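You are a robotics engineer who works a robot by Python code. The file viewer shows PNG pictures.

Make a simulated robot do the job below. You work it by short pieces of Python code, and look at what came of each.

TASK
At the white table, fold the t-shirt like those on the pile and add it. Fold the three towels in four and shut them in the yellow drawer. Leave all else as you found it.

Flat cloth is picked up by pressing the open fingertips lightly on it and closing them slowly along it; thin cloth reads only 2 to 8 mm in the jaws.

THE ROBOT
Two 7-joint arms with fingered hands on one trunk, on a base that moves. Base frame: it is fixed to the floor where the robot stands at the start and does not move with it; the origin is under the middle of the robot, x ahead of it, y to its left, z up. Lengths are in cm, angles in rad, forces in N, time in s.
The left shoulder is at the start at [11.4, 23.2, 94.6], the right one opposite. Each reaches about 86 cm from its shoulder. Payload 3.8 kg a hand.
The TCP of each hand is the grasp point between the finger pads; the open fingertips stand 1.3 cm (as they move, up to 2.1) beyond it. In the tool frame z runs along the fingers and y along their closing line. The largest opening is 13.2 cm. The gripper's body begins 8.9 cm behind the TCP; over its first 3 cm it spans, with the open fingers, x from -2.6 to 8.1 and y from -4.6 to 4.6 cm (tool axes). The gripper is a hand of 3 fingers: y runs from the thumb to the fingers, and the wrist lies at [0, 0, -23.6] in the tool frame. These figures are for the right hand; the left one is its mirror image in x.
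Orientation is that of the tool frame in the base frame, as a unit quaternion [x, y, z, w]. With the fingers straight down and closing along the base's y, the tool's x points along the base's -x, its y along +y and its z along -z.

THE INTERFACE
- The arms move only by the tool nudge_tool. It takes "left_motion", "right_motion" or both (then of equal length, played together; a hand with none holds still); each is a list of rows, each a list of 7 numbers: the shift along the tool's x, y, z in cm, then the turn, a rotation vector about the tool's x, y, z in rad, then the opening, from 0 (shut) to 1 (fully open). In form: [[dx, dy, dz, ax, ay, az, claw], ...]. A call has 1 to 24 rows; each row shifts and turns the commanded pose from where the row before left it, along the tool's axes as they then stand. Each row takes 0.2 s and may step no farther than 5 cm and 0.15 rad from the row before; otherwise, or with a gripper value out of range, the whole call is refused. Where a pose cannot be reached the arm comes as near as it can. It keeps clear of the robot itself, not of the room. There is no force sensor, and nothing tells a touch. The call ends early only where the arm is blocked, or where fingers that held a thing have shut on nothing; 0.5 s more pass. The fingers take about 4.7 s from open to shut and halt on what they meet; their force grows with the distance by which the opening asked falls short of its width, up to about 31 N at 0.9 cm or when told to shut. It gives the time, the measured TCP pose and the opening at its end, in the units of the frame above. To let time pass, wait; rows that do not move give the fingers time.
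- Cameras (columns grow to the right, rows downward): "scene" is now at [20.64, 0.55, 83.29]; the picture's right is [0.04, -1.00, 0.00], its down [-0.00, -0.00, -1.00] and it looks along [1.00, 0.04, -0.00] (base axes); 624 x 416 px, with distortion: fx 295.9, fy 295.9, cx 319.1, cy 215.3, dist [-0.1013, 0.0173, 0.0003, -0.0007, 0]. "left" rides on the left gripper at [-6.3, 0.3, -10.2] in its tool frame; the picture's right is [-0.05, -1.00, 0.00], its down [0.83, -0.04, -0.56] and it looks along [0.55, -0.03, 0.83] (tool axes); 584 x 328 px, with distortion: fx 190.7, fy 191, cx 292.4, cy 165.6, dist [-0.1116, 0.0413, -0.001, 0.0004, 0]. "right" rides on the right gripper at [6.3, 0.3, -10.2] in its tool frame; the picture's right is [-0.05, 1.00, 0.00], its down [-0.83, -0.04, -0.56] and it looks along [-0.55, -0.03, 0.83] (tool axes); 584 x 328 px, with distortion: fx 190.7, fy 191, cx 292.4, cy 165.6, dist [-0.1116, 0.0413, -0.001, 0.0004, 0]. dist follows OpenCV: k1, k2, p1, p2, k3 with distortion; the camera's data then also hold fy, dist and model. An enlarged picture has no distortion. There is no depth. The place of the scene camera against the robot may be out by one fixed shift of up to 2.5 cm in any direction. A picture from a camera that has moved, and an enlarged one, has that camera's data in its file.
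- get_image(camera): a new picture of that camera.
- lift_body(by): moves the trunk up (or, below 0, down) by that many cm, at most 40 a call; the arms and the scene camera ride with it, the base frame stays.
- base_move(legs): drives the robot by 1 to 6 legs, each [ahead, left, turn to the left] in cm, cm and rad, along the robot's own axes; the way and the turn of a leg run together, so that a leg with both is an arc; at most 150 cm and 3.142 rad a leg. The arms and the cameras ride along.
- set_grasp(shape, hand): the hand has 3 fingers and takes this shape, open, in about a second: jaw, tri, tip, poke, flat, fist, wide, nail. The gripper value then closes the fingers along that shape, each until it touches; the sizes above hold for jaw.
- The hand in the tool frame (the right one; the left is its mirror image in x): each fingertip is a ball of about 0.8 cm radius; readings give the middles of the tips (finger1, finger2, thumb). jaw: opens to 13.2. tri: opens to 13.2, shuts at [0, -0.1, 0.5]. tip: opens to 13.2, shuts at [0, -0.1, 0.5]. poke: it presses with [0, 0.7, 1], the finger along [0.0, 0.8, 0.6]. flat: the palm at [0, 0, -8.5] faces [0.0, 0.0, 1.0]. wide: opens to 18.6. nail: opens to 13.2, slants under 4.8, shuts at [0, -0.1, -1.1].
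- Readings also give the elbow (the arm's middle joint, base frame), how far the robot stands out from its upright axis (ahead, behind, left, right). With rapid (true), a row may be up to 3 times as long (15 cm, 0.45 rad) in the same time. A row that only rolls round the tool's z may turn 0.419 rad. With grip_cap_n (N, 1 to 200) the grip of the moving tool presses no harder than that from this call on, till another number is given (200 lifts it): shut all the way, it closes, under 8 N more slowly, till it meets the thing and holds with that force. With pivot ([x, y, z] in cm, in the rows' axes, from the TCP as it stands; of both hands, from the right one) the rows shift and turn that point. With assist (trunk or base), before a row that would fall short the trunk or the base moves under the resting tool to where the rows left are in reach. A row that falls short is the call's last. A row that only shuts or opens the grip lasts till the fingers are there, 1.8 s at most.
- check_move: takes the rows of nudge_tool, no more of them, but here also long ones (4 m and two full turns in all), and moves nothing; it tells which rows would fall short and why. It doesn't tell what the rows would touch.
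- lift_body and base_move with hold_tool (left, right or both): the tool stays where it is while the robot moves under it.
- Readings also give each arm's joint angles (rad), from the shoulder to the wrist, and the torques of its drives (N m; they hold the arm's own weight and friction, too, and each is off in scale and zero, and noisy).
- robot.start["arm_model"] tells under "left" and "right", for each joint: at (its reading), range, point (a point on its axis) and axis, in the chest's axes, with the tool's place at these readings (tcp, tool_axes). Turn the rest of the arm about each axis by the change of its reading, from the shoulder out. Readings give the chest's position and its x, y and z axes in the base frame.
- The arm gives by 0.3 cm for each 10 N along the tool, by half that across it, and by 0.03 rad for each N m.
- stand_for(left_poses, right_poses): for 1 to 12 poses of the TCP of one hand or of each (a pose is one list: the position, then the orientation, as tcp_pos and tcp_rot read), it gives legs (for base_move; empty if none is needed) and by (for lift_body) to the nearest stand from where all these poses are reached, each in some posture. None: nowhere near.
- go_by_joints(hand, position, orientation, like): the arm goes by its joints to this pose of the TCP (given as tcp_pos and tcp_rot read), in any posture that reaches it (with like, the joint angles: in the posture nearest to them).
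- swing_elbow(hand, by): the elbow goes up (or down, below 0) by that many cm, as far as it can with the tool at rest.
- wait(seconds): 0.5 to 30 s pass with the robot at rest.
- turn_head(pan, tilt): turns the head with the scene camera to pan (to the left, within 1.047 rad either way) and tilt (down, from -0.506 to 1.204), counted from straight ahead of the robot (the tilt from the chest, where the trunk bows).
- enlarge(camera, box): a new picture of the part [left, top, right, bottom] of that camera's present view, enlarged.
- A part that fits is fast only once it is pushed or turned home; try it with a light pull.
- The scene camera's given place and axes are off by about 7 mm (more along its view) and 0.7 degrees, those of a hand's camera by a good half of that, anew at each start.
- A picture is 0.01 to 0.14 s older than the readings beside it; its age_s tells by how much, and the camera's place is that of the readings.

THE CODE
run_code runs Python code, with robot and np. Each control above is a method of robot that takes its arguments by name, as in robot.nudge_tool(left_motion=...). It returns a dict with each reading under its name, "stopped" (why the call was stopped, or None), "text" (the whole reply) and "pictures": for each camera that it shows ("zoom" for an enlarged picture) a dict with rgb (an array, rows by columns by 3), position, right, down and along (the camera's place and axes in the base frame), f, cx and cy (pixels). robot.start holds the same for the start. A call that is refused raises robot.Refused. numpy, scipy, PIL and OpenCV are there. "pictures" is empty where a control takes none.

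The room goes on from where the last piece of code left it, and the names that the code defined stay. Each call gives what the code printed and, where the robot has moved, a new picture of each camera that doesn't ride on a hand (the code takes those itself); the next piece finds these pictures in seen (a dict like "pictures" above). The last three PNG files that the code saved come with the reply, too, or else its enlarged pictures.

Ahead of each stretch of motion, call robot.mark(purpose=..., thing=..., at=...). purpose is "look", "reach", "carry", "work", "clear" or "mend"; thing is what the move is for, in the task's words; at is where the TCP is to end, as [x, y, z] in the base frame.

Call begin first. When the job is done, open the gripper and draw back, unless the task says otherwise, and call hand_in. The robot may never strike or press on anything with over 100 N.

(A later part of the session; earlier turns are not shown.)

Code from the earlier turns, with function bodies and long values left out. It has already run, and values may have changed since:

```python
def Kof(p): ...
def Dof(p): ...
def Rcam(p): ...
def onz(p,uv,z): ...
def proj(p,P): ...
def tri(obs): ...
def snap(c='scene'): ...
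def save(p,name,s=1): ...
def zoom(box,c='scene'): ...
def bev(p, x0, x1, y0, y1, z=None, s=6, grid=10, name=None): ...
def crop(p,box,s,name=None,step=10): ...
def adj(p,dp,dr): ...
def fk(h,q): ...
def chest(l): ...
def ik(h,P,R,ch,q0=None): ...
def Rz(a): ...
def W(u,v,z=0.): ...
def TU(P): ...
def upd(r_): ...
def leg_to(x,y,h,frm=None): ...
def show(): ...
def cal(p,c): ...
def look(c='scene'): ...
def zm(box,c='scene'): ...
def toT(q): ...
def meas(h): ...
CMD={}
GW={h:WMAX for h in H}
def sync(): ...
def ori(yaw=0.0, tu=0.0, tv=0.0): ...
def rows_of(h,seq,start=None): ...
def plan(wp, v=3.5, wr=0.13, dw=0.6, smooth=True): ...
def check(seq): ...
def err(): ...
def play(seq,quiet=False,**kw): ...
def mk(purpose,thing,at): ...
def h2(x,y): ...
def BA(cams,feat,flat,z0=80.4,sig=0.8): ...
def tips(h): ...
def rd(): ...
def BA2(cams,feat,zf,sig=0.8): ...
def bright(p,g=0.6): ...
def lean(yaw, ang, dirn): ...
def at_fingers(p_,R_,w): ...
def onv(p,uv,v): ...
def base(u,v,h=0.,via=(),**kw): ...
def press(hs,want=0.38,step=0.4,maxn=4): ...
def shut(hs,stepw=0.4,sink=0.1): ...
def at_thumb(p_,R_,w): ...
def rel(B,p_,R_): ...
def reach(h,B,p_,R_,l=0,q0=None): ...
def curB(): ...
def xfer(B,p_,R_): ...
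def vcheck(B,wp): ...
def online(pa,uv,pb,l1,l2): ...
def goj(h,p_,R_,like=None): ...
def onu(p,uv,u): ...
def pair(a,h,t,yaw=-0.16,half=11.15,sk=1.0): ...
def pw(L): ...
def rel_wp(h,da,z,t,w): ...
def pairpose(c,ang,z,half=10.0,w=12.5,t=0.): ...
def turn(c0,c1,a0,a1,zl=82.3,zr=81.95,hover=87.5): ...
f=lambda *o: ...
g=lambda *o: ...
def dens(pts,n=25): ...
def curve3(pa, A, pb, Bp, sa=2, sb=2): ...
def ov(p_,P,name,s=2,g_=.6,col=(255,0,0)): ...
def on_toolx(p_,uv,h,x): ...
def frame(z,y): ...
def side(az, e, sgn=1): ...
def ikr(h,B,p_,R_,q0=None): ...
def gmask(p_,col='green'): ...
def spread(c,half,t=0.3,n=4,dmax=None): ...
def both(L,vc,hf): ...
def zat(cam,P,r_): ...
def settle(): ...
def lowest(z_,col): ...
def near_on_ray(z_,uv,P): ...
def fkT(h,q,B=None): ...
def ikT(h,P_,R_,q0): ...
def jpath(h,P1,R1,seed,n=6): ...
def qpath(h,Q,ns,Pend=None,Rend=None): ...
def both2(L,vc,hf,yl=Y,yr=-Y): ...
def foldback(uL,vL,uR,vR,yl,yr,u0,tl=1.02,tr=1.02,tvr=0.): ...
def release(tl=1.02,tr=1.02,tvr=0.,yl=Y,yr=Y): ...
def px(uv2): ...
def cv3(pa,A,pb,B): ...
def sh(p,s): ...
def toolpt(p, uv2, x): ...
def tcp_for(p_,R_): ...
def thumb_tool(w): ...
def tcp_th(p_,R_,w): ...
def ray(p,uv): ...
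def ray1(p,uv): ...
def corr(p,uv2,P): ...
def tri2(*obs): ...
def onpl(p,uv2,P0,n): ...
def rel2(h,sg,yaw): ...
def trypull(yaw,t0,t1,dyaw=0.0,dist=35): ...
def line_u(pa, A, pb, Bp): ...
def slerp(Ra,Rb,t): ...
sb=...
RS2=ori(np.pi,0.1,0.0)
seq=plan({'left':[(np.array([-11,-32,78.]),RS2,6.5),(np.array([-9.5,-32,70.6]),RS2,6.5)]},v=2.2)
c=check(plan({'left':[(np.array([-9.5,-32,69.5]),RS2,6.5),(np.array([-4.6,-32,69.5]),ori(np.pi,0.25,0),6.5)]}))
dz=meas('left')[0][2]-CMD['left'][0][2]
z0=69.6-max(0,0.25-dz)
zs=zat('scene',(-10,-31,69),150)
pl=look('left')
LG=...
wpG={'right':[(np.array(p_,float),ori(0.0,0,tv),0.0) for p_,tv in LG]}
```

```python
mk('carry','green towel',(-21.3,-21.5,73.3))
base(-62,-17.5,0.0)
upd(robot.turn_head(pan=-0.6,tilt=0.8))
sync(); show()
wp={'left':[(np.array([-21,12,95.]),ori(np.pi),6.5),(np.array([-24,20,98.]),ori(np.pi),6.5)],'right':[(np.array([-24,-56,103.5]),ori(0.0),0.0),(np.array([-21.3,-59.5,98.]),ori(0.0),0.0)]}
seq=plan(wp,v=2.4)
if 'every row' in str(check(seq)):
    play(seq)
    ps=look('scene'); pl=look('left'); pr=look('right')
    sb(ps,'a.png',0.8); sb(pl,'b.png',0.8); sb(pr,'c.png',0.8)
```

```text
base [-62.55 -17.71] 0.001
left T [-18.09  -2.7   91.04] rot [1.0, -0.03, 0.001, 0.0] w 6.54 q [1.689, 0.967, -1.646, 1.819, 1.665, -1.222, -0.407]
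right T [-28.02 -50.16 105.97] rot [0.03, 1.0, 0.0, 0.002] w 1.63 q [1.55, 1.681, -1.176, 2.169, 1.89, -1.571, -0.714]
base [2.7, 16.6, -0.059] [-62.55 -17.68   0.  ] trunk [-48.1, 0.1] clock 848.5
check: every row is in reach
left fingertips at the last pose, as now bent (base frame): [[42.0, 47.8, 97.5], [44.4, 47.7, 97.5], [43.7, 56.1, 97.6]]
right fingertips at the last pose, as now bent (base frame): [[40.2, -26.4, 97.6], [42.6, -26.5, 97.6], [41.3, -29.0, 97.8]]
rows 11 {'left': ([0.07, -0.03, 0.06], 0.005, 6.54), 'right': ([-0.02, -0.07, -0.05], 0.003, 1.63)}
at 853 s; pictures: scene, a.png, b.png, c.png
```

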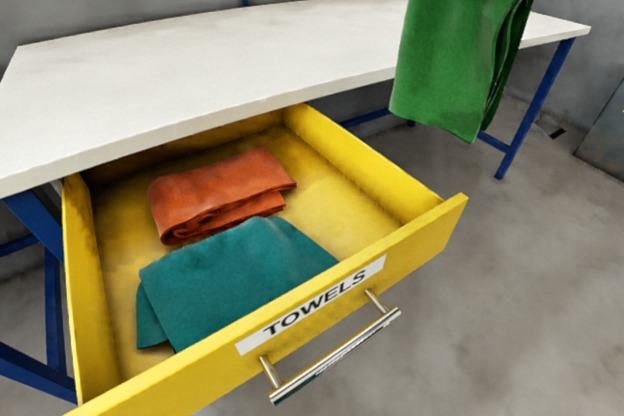

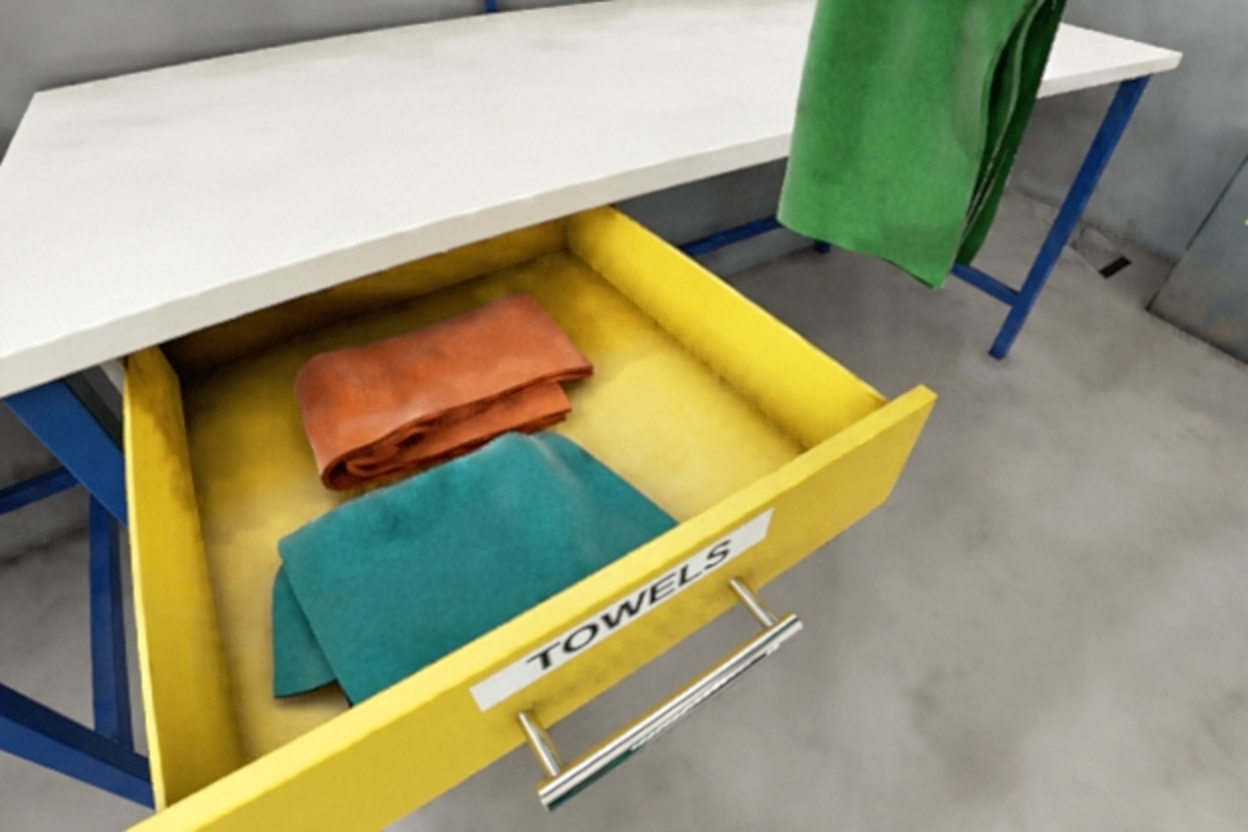

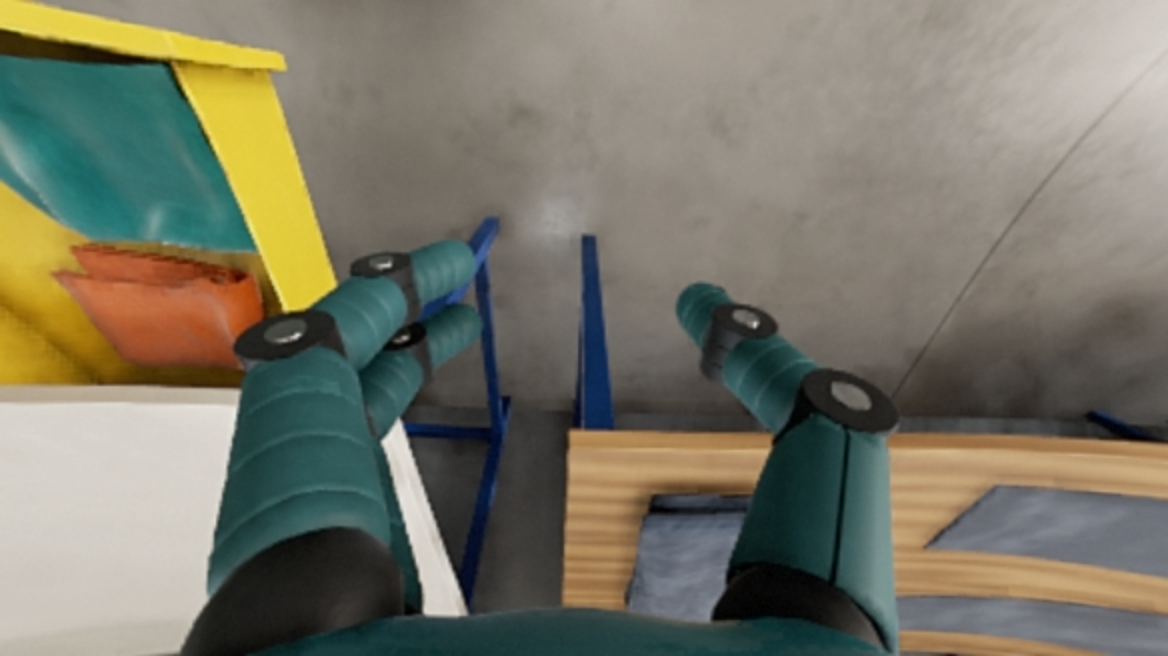

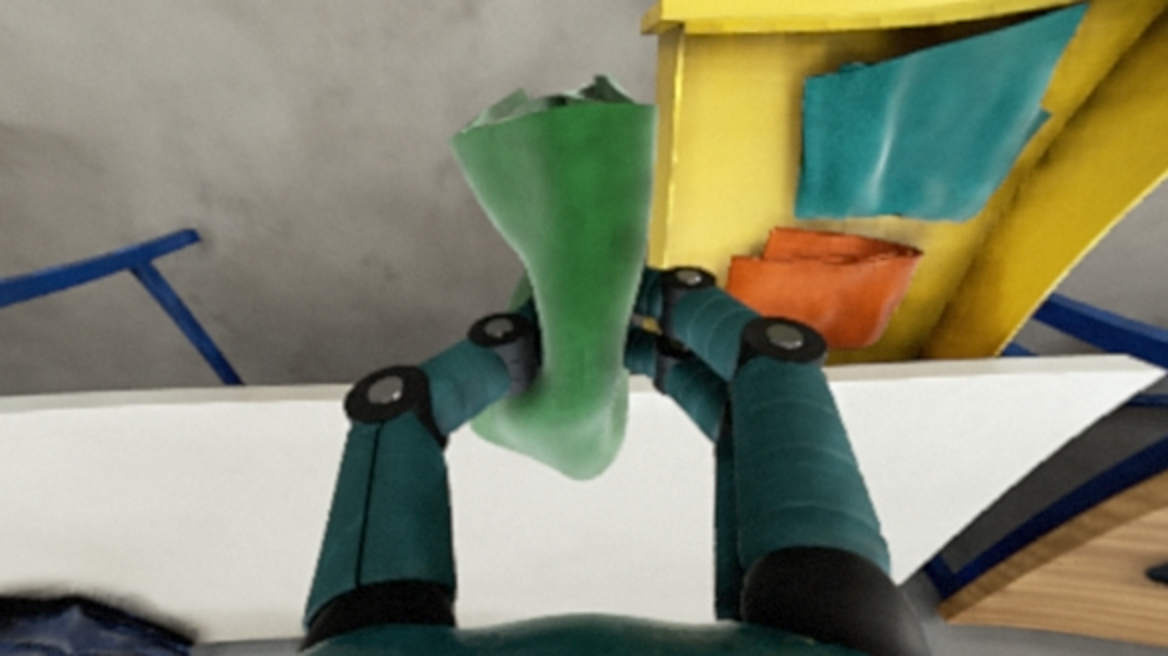

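```python
sync(); show()
print(LG)
import inspect
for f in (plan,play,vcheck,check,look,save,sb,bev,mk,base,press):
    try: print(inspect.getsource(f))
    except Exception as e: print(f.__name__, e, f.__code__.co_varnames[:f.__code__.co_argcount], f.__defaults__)
p=look('scene'); save(p,'s.png',2)
```

```text
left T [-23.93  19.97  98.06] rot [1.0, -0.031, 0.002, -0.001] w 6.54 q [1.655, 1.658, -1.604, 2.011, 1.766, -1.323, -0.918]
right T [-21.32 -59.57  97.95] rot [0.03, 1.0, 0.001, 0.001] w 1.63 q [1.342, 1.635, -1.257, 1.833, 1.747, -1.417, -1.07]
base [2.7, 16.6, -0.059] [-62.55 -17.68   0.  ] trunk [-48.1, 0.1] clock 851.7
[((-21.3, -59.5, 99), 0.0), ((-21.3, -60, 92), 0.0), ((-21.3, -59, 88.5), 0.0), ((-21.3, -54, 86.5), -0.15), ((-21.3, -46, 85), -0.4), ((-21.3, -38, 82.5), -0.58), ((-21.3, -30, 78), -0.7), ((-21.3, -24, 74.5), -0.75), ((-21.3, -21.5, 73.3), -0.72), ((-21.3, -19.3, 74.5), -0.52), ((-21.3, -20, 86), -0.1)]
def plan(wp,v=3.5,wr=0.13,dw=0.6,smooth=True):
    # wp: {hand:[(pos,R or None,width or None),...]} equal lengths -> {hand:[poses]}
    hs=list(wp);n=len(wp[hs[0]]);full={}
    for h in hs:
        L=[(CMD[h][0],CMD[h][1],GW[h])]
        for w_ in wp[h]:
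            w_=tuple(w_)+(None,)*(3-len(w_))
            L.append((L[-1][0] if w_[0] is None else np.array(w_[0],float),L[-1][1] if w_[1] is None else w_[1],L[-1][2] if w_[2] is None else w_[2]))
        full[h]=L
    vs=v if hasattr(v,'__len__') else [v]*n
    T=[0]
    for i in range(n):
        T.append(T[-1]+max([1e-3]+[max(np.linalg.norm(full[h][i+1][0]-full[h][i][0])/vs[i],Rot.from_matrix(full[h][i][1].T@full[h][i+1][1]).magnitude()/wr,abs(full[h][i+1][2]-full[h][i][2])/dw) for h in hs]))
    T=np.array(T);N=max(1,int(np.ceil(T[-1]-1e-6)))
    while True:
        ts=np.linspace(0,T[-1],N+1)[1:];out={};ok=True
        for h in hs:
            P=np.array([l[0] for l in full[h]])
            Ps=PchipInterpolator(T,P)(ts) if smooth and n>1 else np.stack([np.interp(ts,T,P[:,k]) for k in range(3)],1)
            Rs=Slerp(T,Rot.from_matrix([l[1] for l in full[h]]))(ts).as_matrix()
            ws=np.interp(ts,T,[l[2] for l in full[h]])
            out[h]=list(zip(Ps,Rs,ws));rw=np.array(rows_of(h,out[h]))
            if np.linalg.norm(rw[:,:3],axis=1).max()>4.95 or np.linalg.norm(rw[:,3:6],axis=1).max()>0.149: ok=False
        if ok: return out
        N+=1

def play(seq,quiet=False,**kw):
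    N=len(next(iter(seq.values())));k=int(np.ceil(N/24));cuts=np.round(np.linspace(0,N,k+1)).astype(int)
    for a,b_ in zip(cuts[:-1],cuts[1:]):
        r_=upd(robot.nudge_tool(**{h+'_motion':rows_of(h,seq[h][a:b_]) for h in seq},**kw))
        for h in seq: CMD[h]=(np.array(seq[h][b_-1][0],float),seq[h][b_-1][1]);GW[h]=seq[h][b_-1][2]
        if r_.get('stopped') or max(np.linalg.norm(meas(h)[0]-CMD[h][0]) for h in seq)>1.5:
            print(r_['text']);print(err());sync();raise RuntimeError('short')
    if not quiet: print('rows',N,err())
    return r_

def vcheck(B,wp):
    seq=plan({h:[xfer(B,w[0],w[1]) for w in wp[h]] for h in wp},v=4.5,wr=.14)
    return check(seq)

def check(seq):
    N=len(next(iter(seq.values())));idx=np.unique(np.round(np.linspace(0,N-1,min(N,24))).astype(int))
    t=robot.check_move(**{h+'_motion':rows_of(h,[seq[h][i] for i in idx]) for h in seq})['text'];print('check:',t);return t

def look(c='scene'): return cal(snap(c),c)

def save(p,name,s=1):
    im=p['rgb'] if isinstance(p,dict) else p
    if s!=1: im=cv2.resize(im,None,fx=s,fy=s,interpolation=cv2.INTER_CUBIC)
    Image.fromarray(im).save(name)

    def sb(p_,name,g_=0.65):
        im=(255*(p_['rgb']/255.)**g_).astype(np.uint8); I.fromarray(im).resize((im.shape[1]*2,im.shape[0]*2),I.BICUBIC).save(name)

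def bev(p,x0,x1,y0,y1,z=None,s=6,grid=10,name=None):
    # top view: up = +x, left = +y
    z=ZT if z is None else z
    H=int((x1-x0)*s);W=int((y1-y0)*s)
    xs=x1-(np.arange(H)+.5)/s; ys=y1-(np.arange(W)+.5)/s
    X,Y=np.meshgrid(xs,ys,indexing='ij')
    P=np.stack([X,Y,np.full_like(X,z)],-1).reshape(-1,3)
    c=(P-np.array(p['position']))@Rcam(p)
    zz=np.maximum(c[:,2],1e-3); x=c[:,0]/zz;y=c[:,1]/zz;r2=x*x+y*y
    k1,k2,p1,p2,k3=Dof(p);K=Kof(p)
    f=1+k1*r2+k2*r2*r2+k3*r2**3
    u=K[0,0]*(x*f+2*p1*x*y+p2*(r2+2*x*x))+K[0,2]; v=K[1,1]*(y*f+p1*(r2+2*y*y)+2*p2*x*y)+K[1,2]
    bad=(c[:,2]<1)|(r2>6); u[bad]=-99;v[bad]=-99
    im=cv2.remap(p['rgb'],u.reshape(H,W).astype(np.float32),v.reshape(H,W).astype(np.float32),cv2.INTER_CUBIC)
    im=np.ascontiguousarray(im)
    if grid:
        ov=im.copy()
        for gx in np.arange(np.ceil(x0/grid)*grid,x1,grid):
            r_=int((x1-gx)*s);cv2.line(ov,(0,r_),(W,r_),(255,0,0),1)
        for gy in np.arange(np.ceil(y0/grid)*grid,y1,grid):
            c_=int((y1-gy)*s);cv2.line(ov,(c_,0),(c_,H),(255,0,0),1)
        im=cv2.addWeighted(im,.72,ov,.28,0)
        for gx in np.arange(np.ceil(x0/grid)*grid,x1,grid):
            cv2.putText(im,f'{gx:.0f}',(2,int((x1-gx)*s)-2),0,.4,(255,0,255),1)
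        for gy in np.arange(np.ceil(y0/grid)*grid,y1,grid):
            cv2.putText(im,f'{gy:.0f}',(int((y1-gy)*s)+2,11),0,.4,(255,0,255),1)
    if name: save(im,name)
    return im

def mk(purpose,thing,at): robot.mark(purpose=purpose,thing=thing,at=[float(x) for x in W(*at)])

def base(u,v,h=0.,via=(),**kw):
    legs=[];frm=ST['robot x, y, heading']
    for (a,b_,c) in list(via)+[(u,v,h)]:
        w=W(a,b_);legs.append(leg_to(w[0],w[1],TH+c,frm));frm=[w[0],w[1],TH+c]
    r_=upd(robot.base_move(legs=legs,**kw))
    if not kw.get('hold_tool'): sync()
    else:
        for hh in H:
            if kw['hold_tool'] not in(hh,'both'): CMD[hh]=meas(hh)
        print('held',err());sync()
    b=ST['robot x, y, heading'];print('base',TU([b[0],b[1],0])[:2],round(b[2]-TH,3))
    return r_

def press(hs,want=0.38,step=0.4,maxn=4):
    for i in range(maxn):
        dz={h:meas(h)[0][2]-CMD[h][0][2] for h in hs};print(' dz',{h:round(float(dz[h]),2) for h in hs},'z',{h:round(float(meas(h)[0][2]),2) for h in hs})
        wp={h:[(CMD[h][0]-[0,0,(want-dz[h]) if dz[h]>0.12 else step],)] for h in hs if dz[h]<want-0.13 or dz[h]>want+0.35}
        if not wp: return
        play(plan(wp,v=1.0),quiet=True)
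at 854 s; pictures: s.png
```

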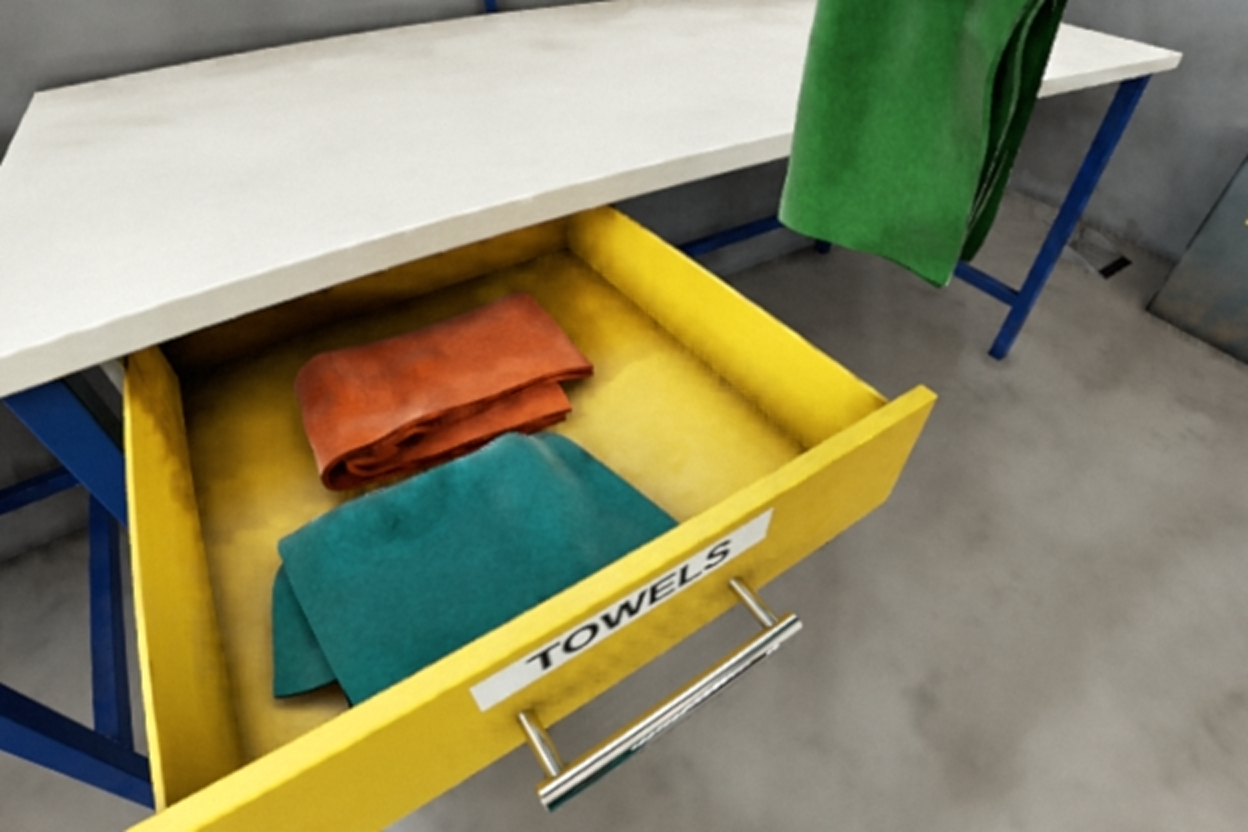

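```python
pl=look('left'); pr=look('right')
sb(pl,'l.png',0.7); sb(pr,'r.png',0.7)
for q in [(780,218),(945,287),(965,262),(820,10),(1060,10)]:
    print(q, [np.round(onv(p,px(q),vv),1) for vv in (-59.5,)])
```

```text
(780, 218) [array([[-12. , -59.5,  78. ]])]
(945, 287) [array([[-27.6, -59.5,  79.7]])]
(965, 262) [array([[-28.3, -59.5,  81.9]])]
(820, 10) [array([[-12.4, -59.5,  93.4]])]
(1060, 10) [array([[-28. , -59.5,  96.2]])]
at 854 s; pictures: l.png, r.png
```

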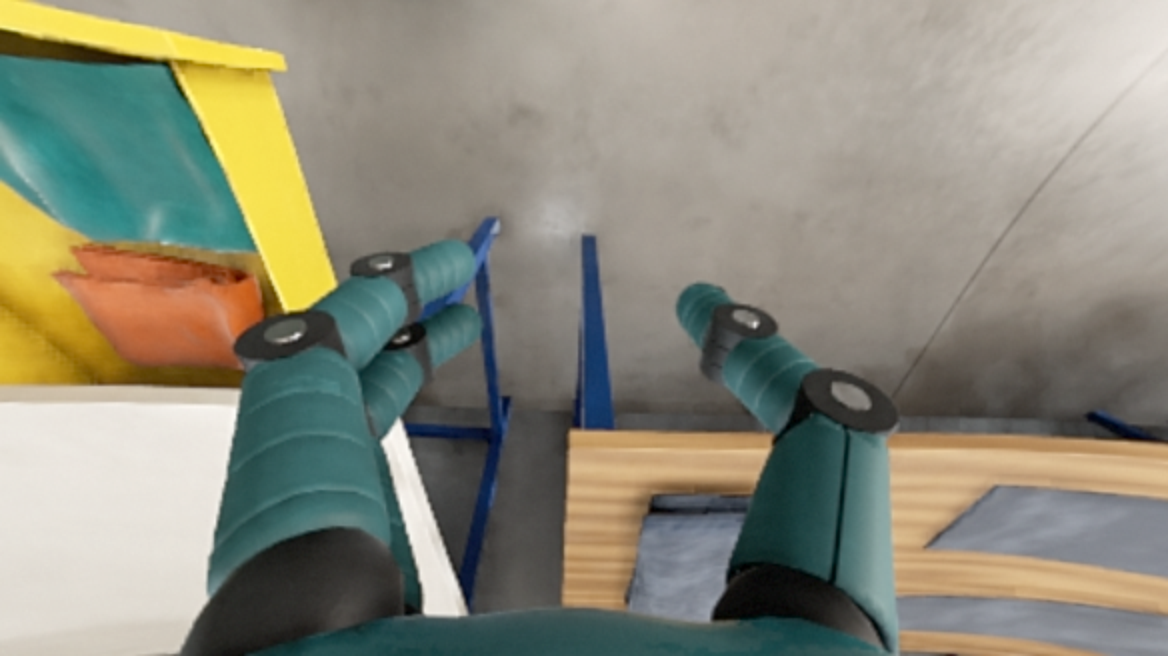

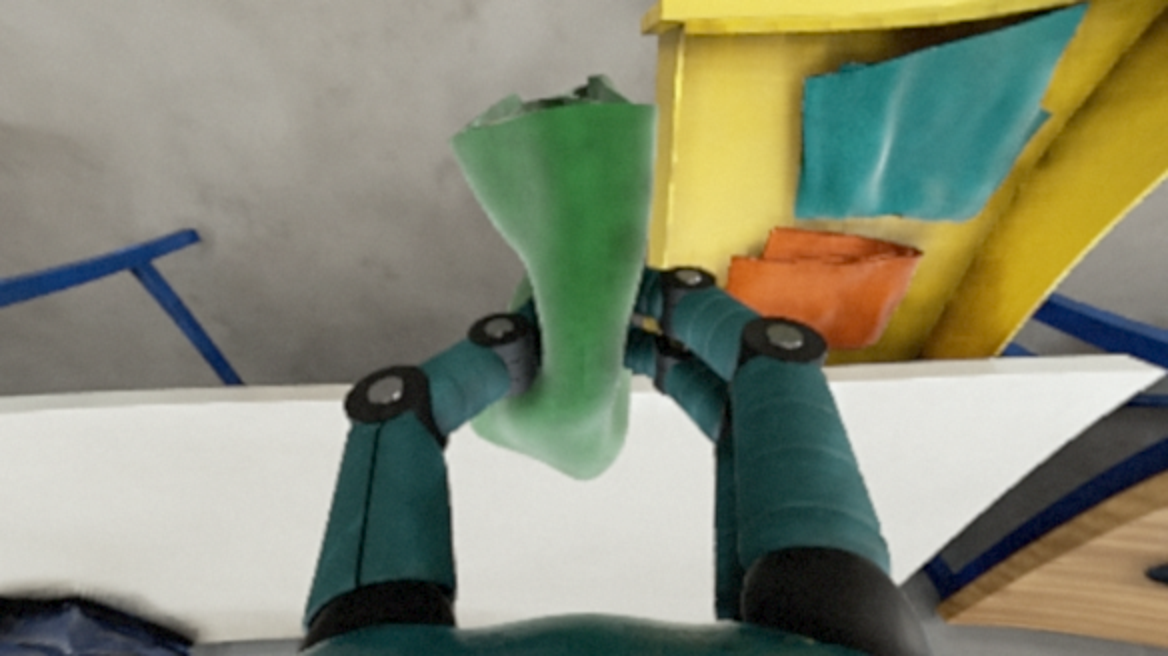

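```python
wp={'right':[(W(*P),ori(0.0,0,tv),None) for P,tv in LG[1:6]]}
seq=plan(wp,v=2.5,wr=0.1)
t=check(seq)
if 'every row' in t:
    mk('carry','green towel',LG[5][0]); play(seq)
    p=look('scene'); save(p,'s.png',2); pr=look('right'); sb(pr,'r.png',0.7); show()
```

```text
check: right hand would fall short: row 5, 6, 7, 8, 9, 10, 11, 12, 13, 14, 15, 16, 17, 18, 19, 20, 21, 22, 23, 24 (row 5: the arm is stretched; short by 6.7 cm and 0.0 rad; no clear posture reaches the last pose from here; it does with the base 42.4 cm ahead and 42.4 to the left and the trunk moved by -15.0; with assist the robot looks for a place from which the rows are in reach)
right fingertips at the last pose, as now bent (base frame): [[107.2, 22.7, 81.3], [109.6, 22.5, 81.3], [108.3, 20.6, 82.9]]
at 854 s; pictures: scene
```

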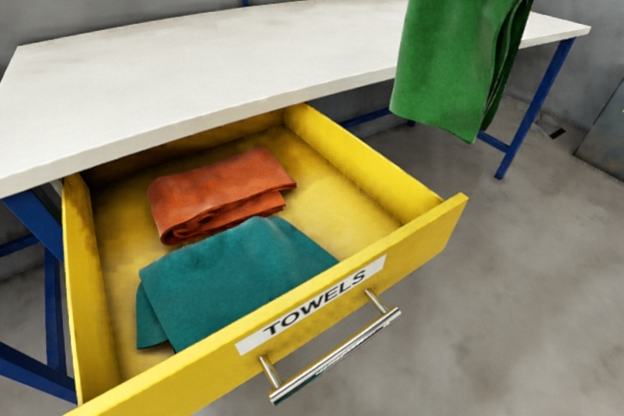

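```python
print(CMD['right'][0], np.round(CMD['right'][1]-ori(0.0),3).max())
wp={'right':[(P,ori(0.0,0,tv),None) for P,tv in LG[1:6]]}
seq=plan(wp,v=2.5,wr=0.1)
for s_ in seq['right']: print(np.round(s_[0],1),round(s_[2],2))
t=check(seq)
```

```text
[-21.32 -59.57  97.95] 0.002
[-21.3 -59.9  95.5] 0.0
[-21.3 -60.   93.1] 0.0
[-21.3 -59.8  90.6] 0.0
[-21.3 -59.   88.5] 0.0
[-21.3 -57.1  87.4] 0.0
[-21.3 -54.4  86.6] 0.0
[-21.3 -52.1  86.1] 0.0
[-21.3 -49.7  85.7] 0.0
[-21.3 -47.3  85.3] 0.0
[-21.3 -44.9  84.7] 0.0
[-21.3 -42.6  84.1] 0.0
[-21.3 -40.3  83.3] 0.0
[-21.3 -38.   82.5] 0.0
check: every row is in reach
right fingertips at the last pose, as now bent (base frame): [[41.5, -5.3, 81.5], [43.9, -5.5, 81.5], [42.6, -7.4, 83.0]]
at 854 s; pictures: scene
```

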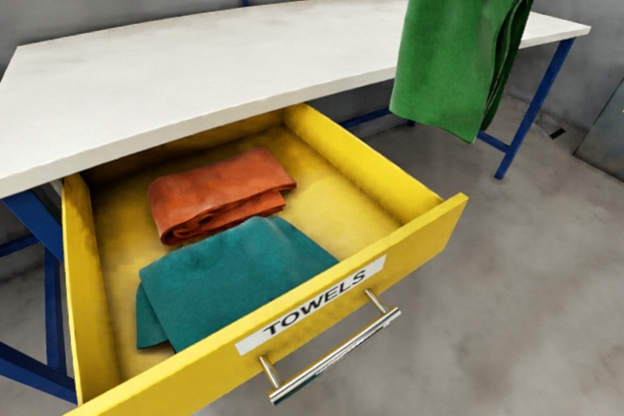

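```python
mk('carry','green towel',LG[5][0]); play(seq)
p=look('scene'); save(p,'s.png',2); pr=look('right'); sb(pr,'r.png',0.7); show()
```

```text
rows 13 {'left': ([-0.0, 0.03, 0.02], 0.002, 6.54), 'right': ([-0.0, 0.02, 0.06], 0.004, 1.51)}
left T [-23.93  20.    98.08] rot [1.0, -0.031, 0.002, -0.002] w 6.54 q [1.651, 1.653, -1.607, 2.005, 1.765, -1.323, -0.918]
right T [-21.3  -37.98  82.56] rot [0.028, 0.958, -0.287, -0.007] w 1.51 q [1.395, 0.672, -1.564, 1.71, 1.23, -1.789, -0.194]
base [2.7, 16.6, -0.059] [-62.55 -17.68   0.  ] trunk [-48.1, 0.1] clock 857.0
at 858 s; pictures: scene, s.png, r.png
```

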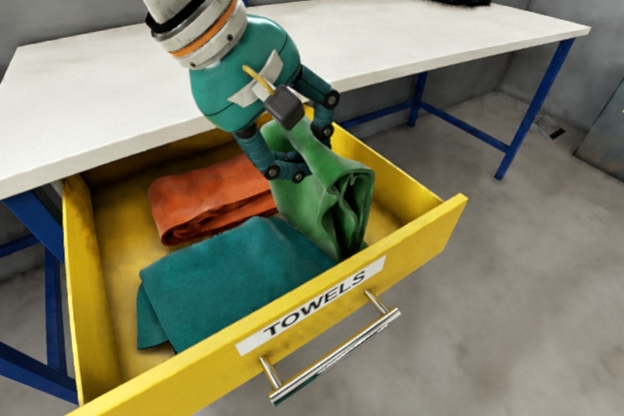

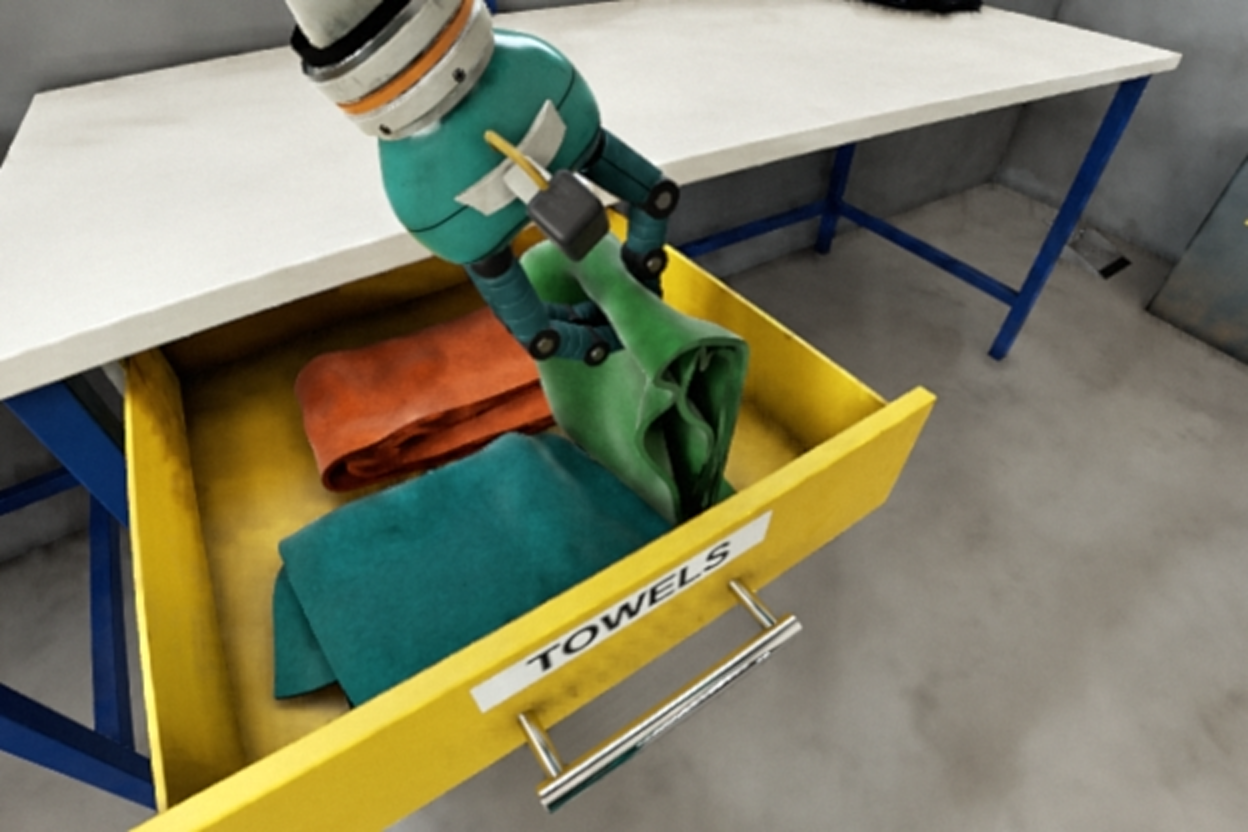

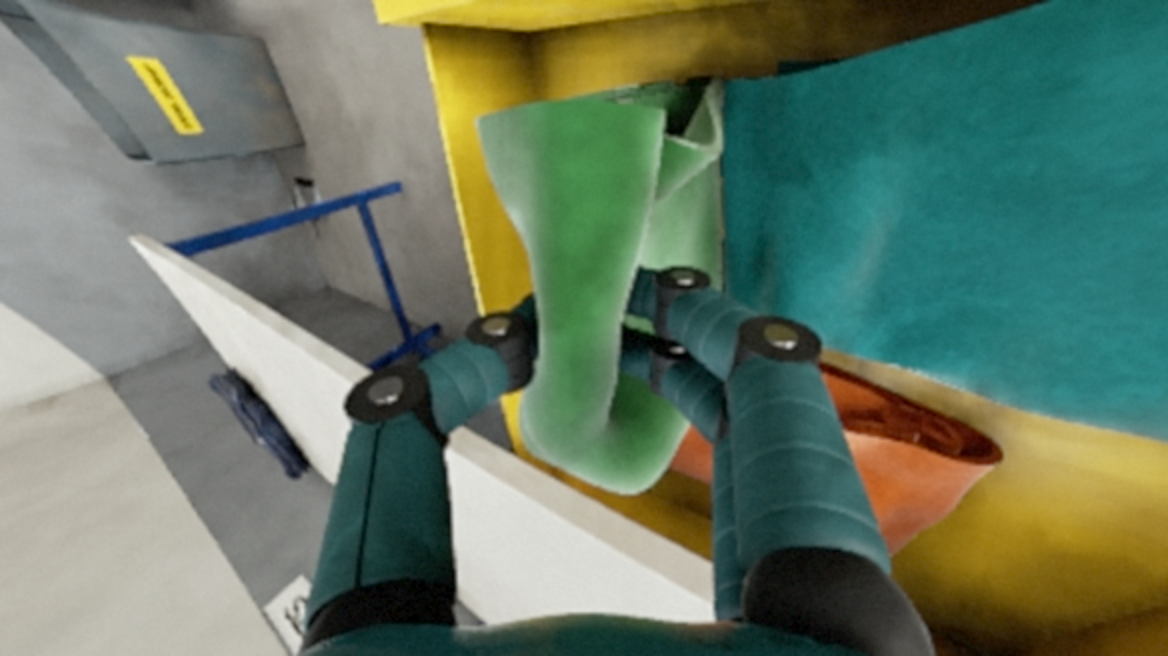

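```python
z1=zat('scene',(-24,-42,72),75); save(z1,'z1.png')
z2=zat('right',(-25,-42,69),70); sb(z2,'z2.png',0.7) if False else save(z2,'z2.png')
pl=look('left'); sb(pl,'l.png',0.7)
```

```text
at 858 s; pictures: z1.png, z2.png, l.png
```

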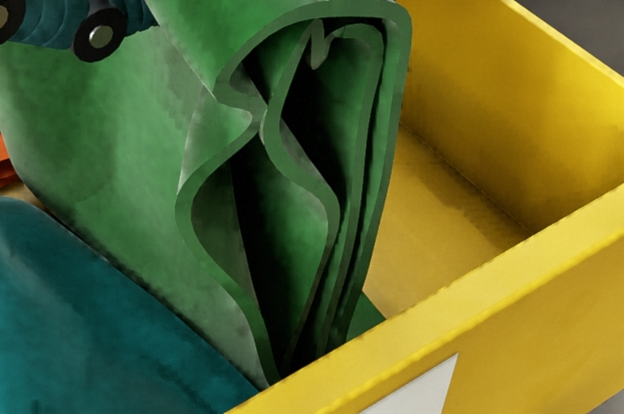

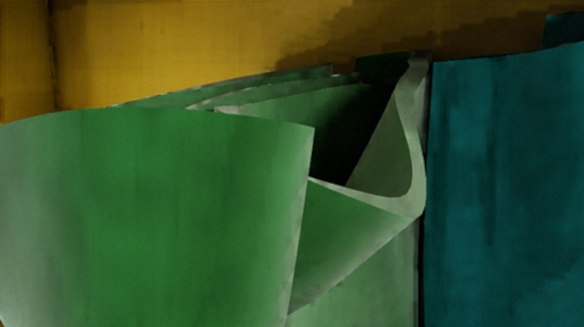

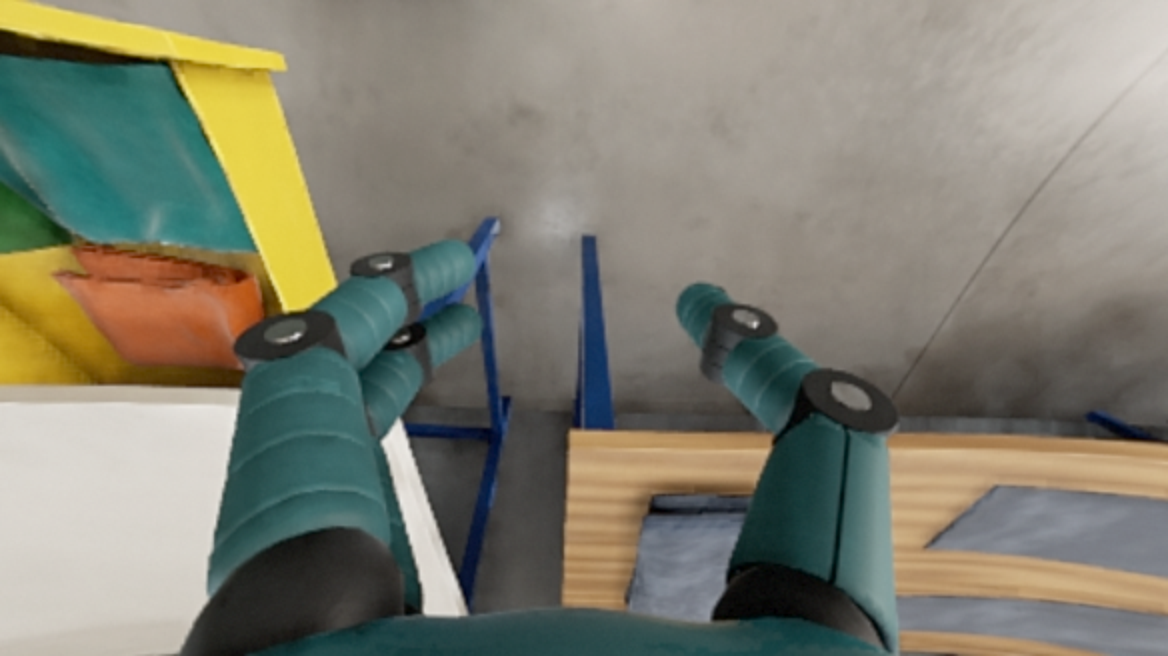

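```python
L2=[((-21.3,-31,81),-0.66),((-21.3,-25,77),-0.74),((-21.3,-21.5,73.6),-0.72)]
seq=plan({'right':[(P,ori(0.0,0,tv),None) for P,tv in L2]},v=2.0,wr=0.1)
t=check(seq)
if 'every row' in t:
    mk('carry','green towel',L2[-1][0]); play(seq)
    p=look('scene'); save(p,'s.png',2); pr=look('right'); sb(pr,'r.png',0.7); show()
    z1=zat('scene',(-22,-30,70),110); save(z1,'z1.png',2)
```

```text
check: every row is in reach
right fingertips at the last pose, as now bent (base frame): [[42.4, 10.9, 72.7], [44.8, 10.8, 72.7], [43.5, 9.0, 74.3]]
rows 10 {'left': ([-0.01, 0.02, 0.01], 0.002, 6.54), 'right': ([-0.06, -0.01, -0.02], 0.006, 1.5)}
left T [-23.94  19.99  98.07] rot [1.0, -0.031, 0.002, -0.002] w 6.54 q [1.653, 1.655, -1.606, 2.007, 1.765, -1.323, -0.918]
right T [-21.36 -21.51  73.58] rot [0.025, 0.935, -0.352, -0.011] w 1.5 q [1.395, -0.08, -1.754, 0.801, 1.293, -1.737, -0.309]
base [2.7, 16.6, -0.059] [-62.55 -17.68   0.  ] trunk [-48.1, 0.1] clock 860.4
at 861 s; pictures: scene, s.png, r.png, z1.png
```

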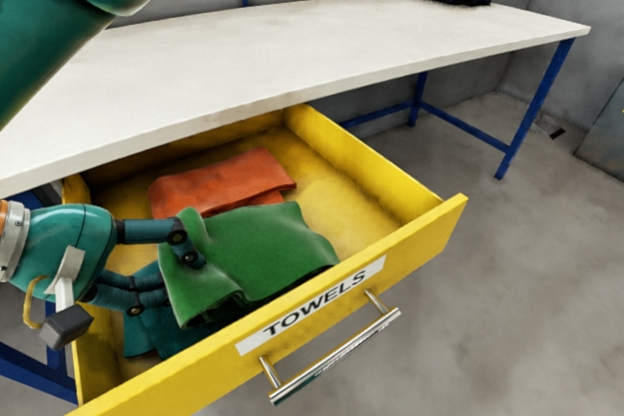

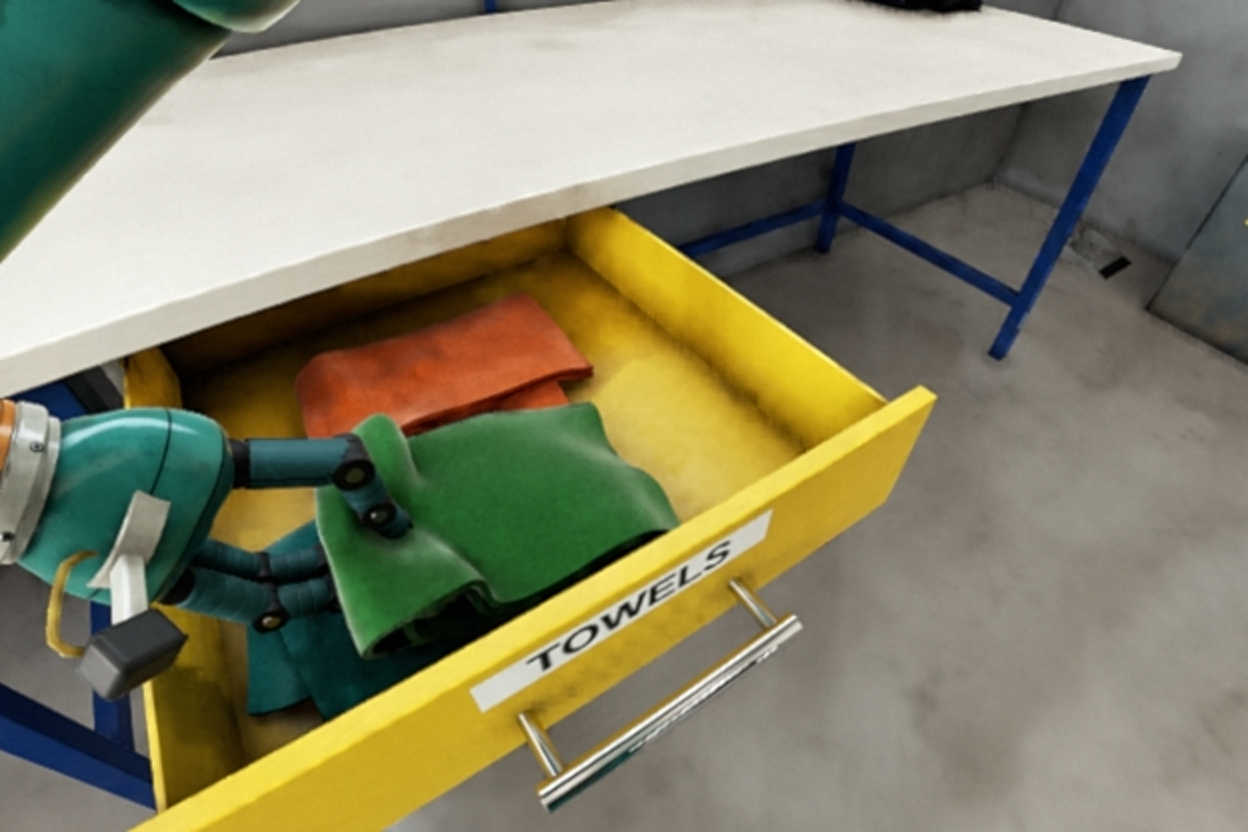

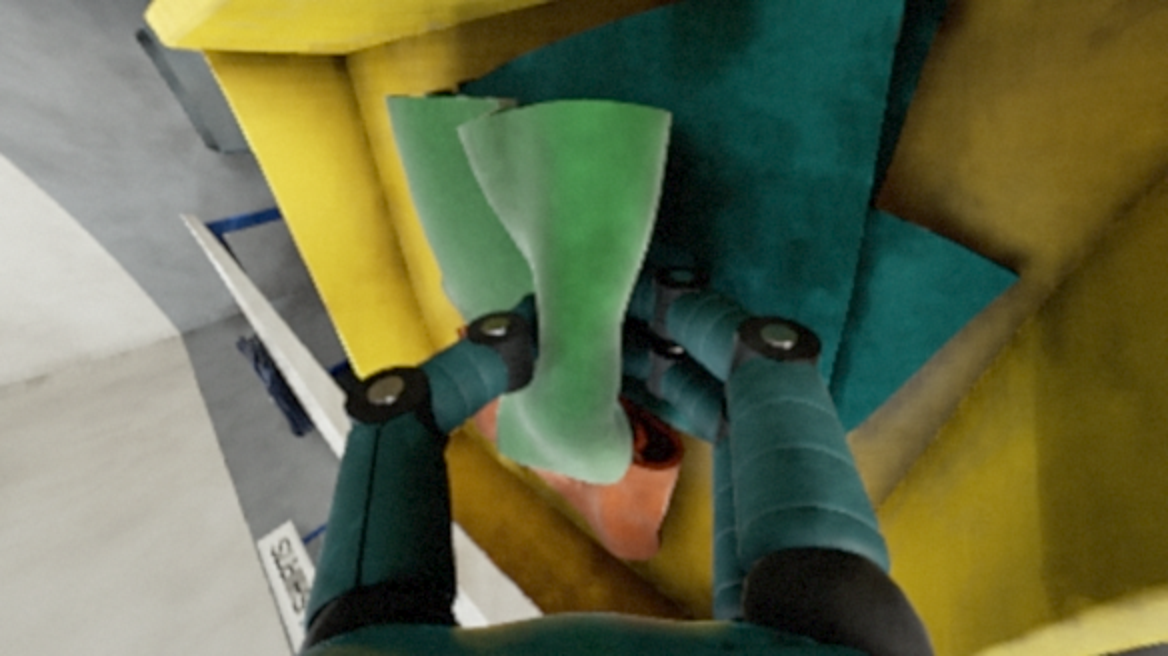

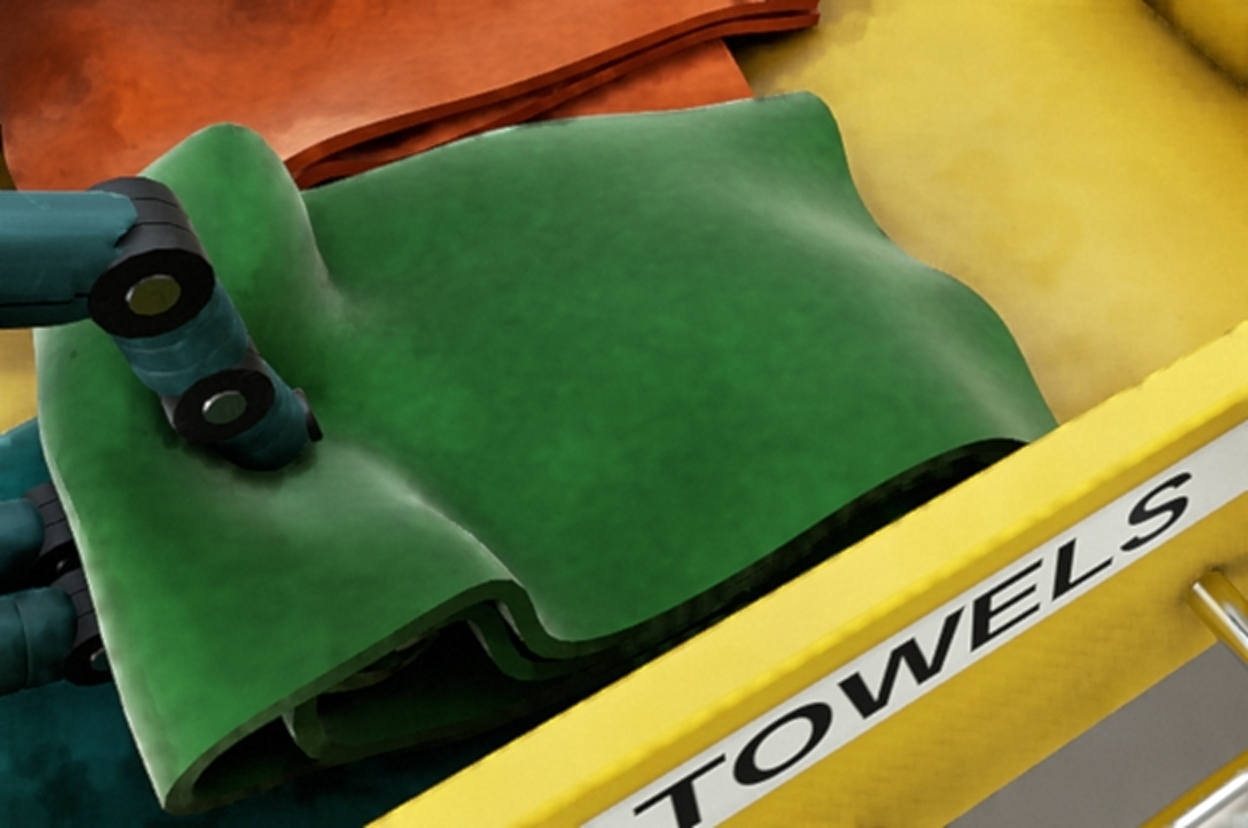

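```python
K=tri2((p,(268,620)),(pr,(778,338))); print(K)
K=np.array(K[0] if isinstance(K,tuple) else K).ravel()[:3]
Pm,Rm=meas('right')
kt=Rm.T@(K-Pm); print('knuckle tool',np.round(kt,1))
for P,tv,dy in [((-21.3,-21.5,73.6),-0.72,0.3),((-21.3,-20.4,74.2),-0.62,0.8),((-21.3,-19.3,74.8),-0.52,1.2),((-21.3,-19.3,78),-0.4,1.2)]:
    k=np.array(P)+ori(0.0,0,tv)@(kt+[0,dy,0]); print(P,np.round(k,1),'dist to wall edge',round(float(np.hypot(k[1]+10.2,k[2]-75.5)),1))
print(onz(p,px((150,720)),75.5),onz(p,px((135,560)),75.5))
```

```text
(array([-23.79, -15.62,  74.86]), [0.13, 0.13])
knuckle tool [ 2.4  3.6 -4.8]
(-21.3, -21.5, 73.6) [-23.7 -15.4  74.7] dist to wall edge 5.2
(-21.3, -20.4, 74.2) [-23.7 -14.   75.6] dist to wall edge 3.8
(-21.3, -19.3, 74.8) [-23.7 -12.7  76.6] dist to wall edge 2.8
(-21.3, -19.3, 78) [-23.7 -13.   80.6] dist to wall edge 5.8
[[-26.48 -10.26  75.5 ]] [[-17.18 -10.31  75.5 ]]
at 861 s; pictures: none, as the robot has not moved
```

```python
GW['right']=0.0
wp={'right':[((-21.3,-21.3,73.4),ori(0.0,0,-0.72),2.4),((-21.3,-20.2,73.7),ori(0.0,0,-0.63),4.0),((-21.3,-19.2,74.5),ori(0.0,0,-0.52),4.8),((-21.3,-19.2,78),ori(0.0,0,-0.38),5.2),((-21.3,-21,87),ori(0.0,0,-0.1),5.2)]}
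seq=plan(wp,v=[1.5,1.5,1.5,1.8,3.0],wr=0.1,dw=0.6)
t=check(seq)
if 'every row' in t:
    mk('clear','green towel',(-21.3,-21,87)); play(seq)
    p=look('scene'); save(p,'s.png',2); pr=look('right'); sb(pr,'r.png',0.7); show()
    z1=zat('scene',(-22,-27,70),120); save(z1,'z1.png',2)
```

```text
check: every row is in reach
right fingertips at the last pose, as now bent (base frame): [[42.5, 11.9, 86.6], [44.9, 11.6, 86.7], [43.6, 9.3, 86.8]]
rows 14 {'left': ([-0.02, 0.02, -0.02], 0.002, 6.54), 'right': ([-0.04, 0.04, -0.01], 0.007, 5.03)}
left T [-23.95  19.99  98.04] rot [1.0, -0.031, 0.002, -0.002] w 6.54 q [1.655, 1.656, -1.606, 2.009, 1.765, -1.323, -0.918]
right T [-21.34 -20.96  86.99] rot [0.027, 0.998, -0.048, -0.002] w 5.03 q [1.51, 0.569, -1.414, 1.696, 1.436, -1.499, -0.136]
base [2.7, 16.6, -0.059] [-62.55 -17.68   0.  ] trunk [-48.1, 0.1] clock 864.1
at 864 s; pictures: scene, s.png, r.png, z1.png
```

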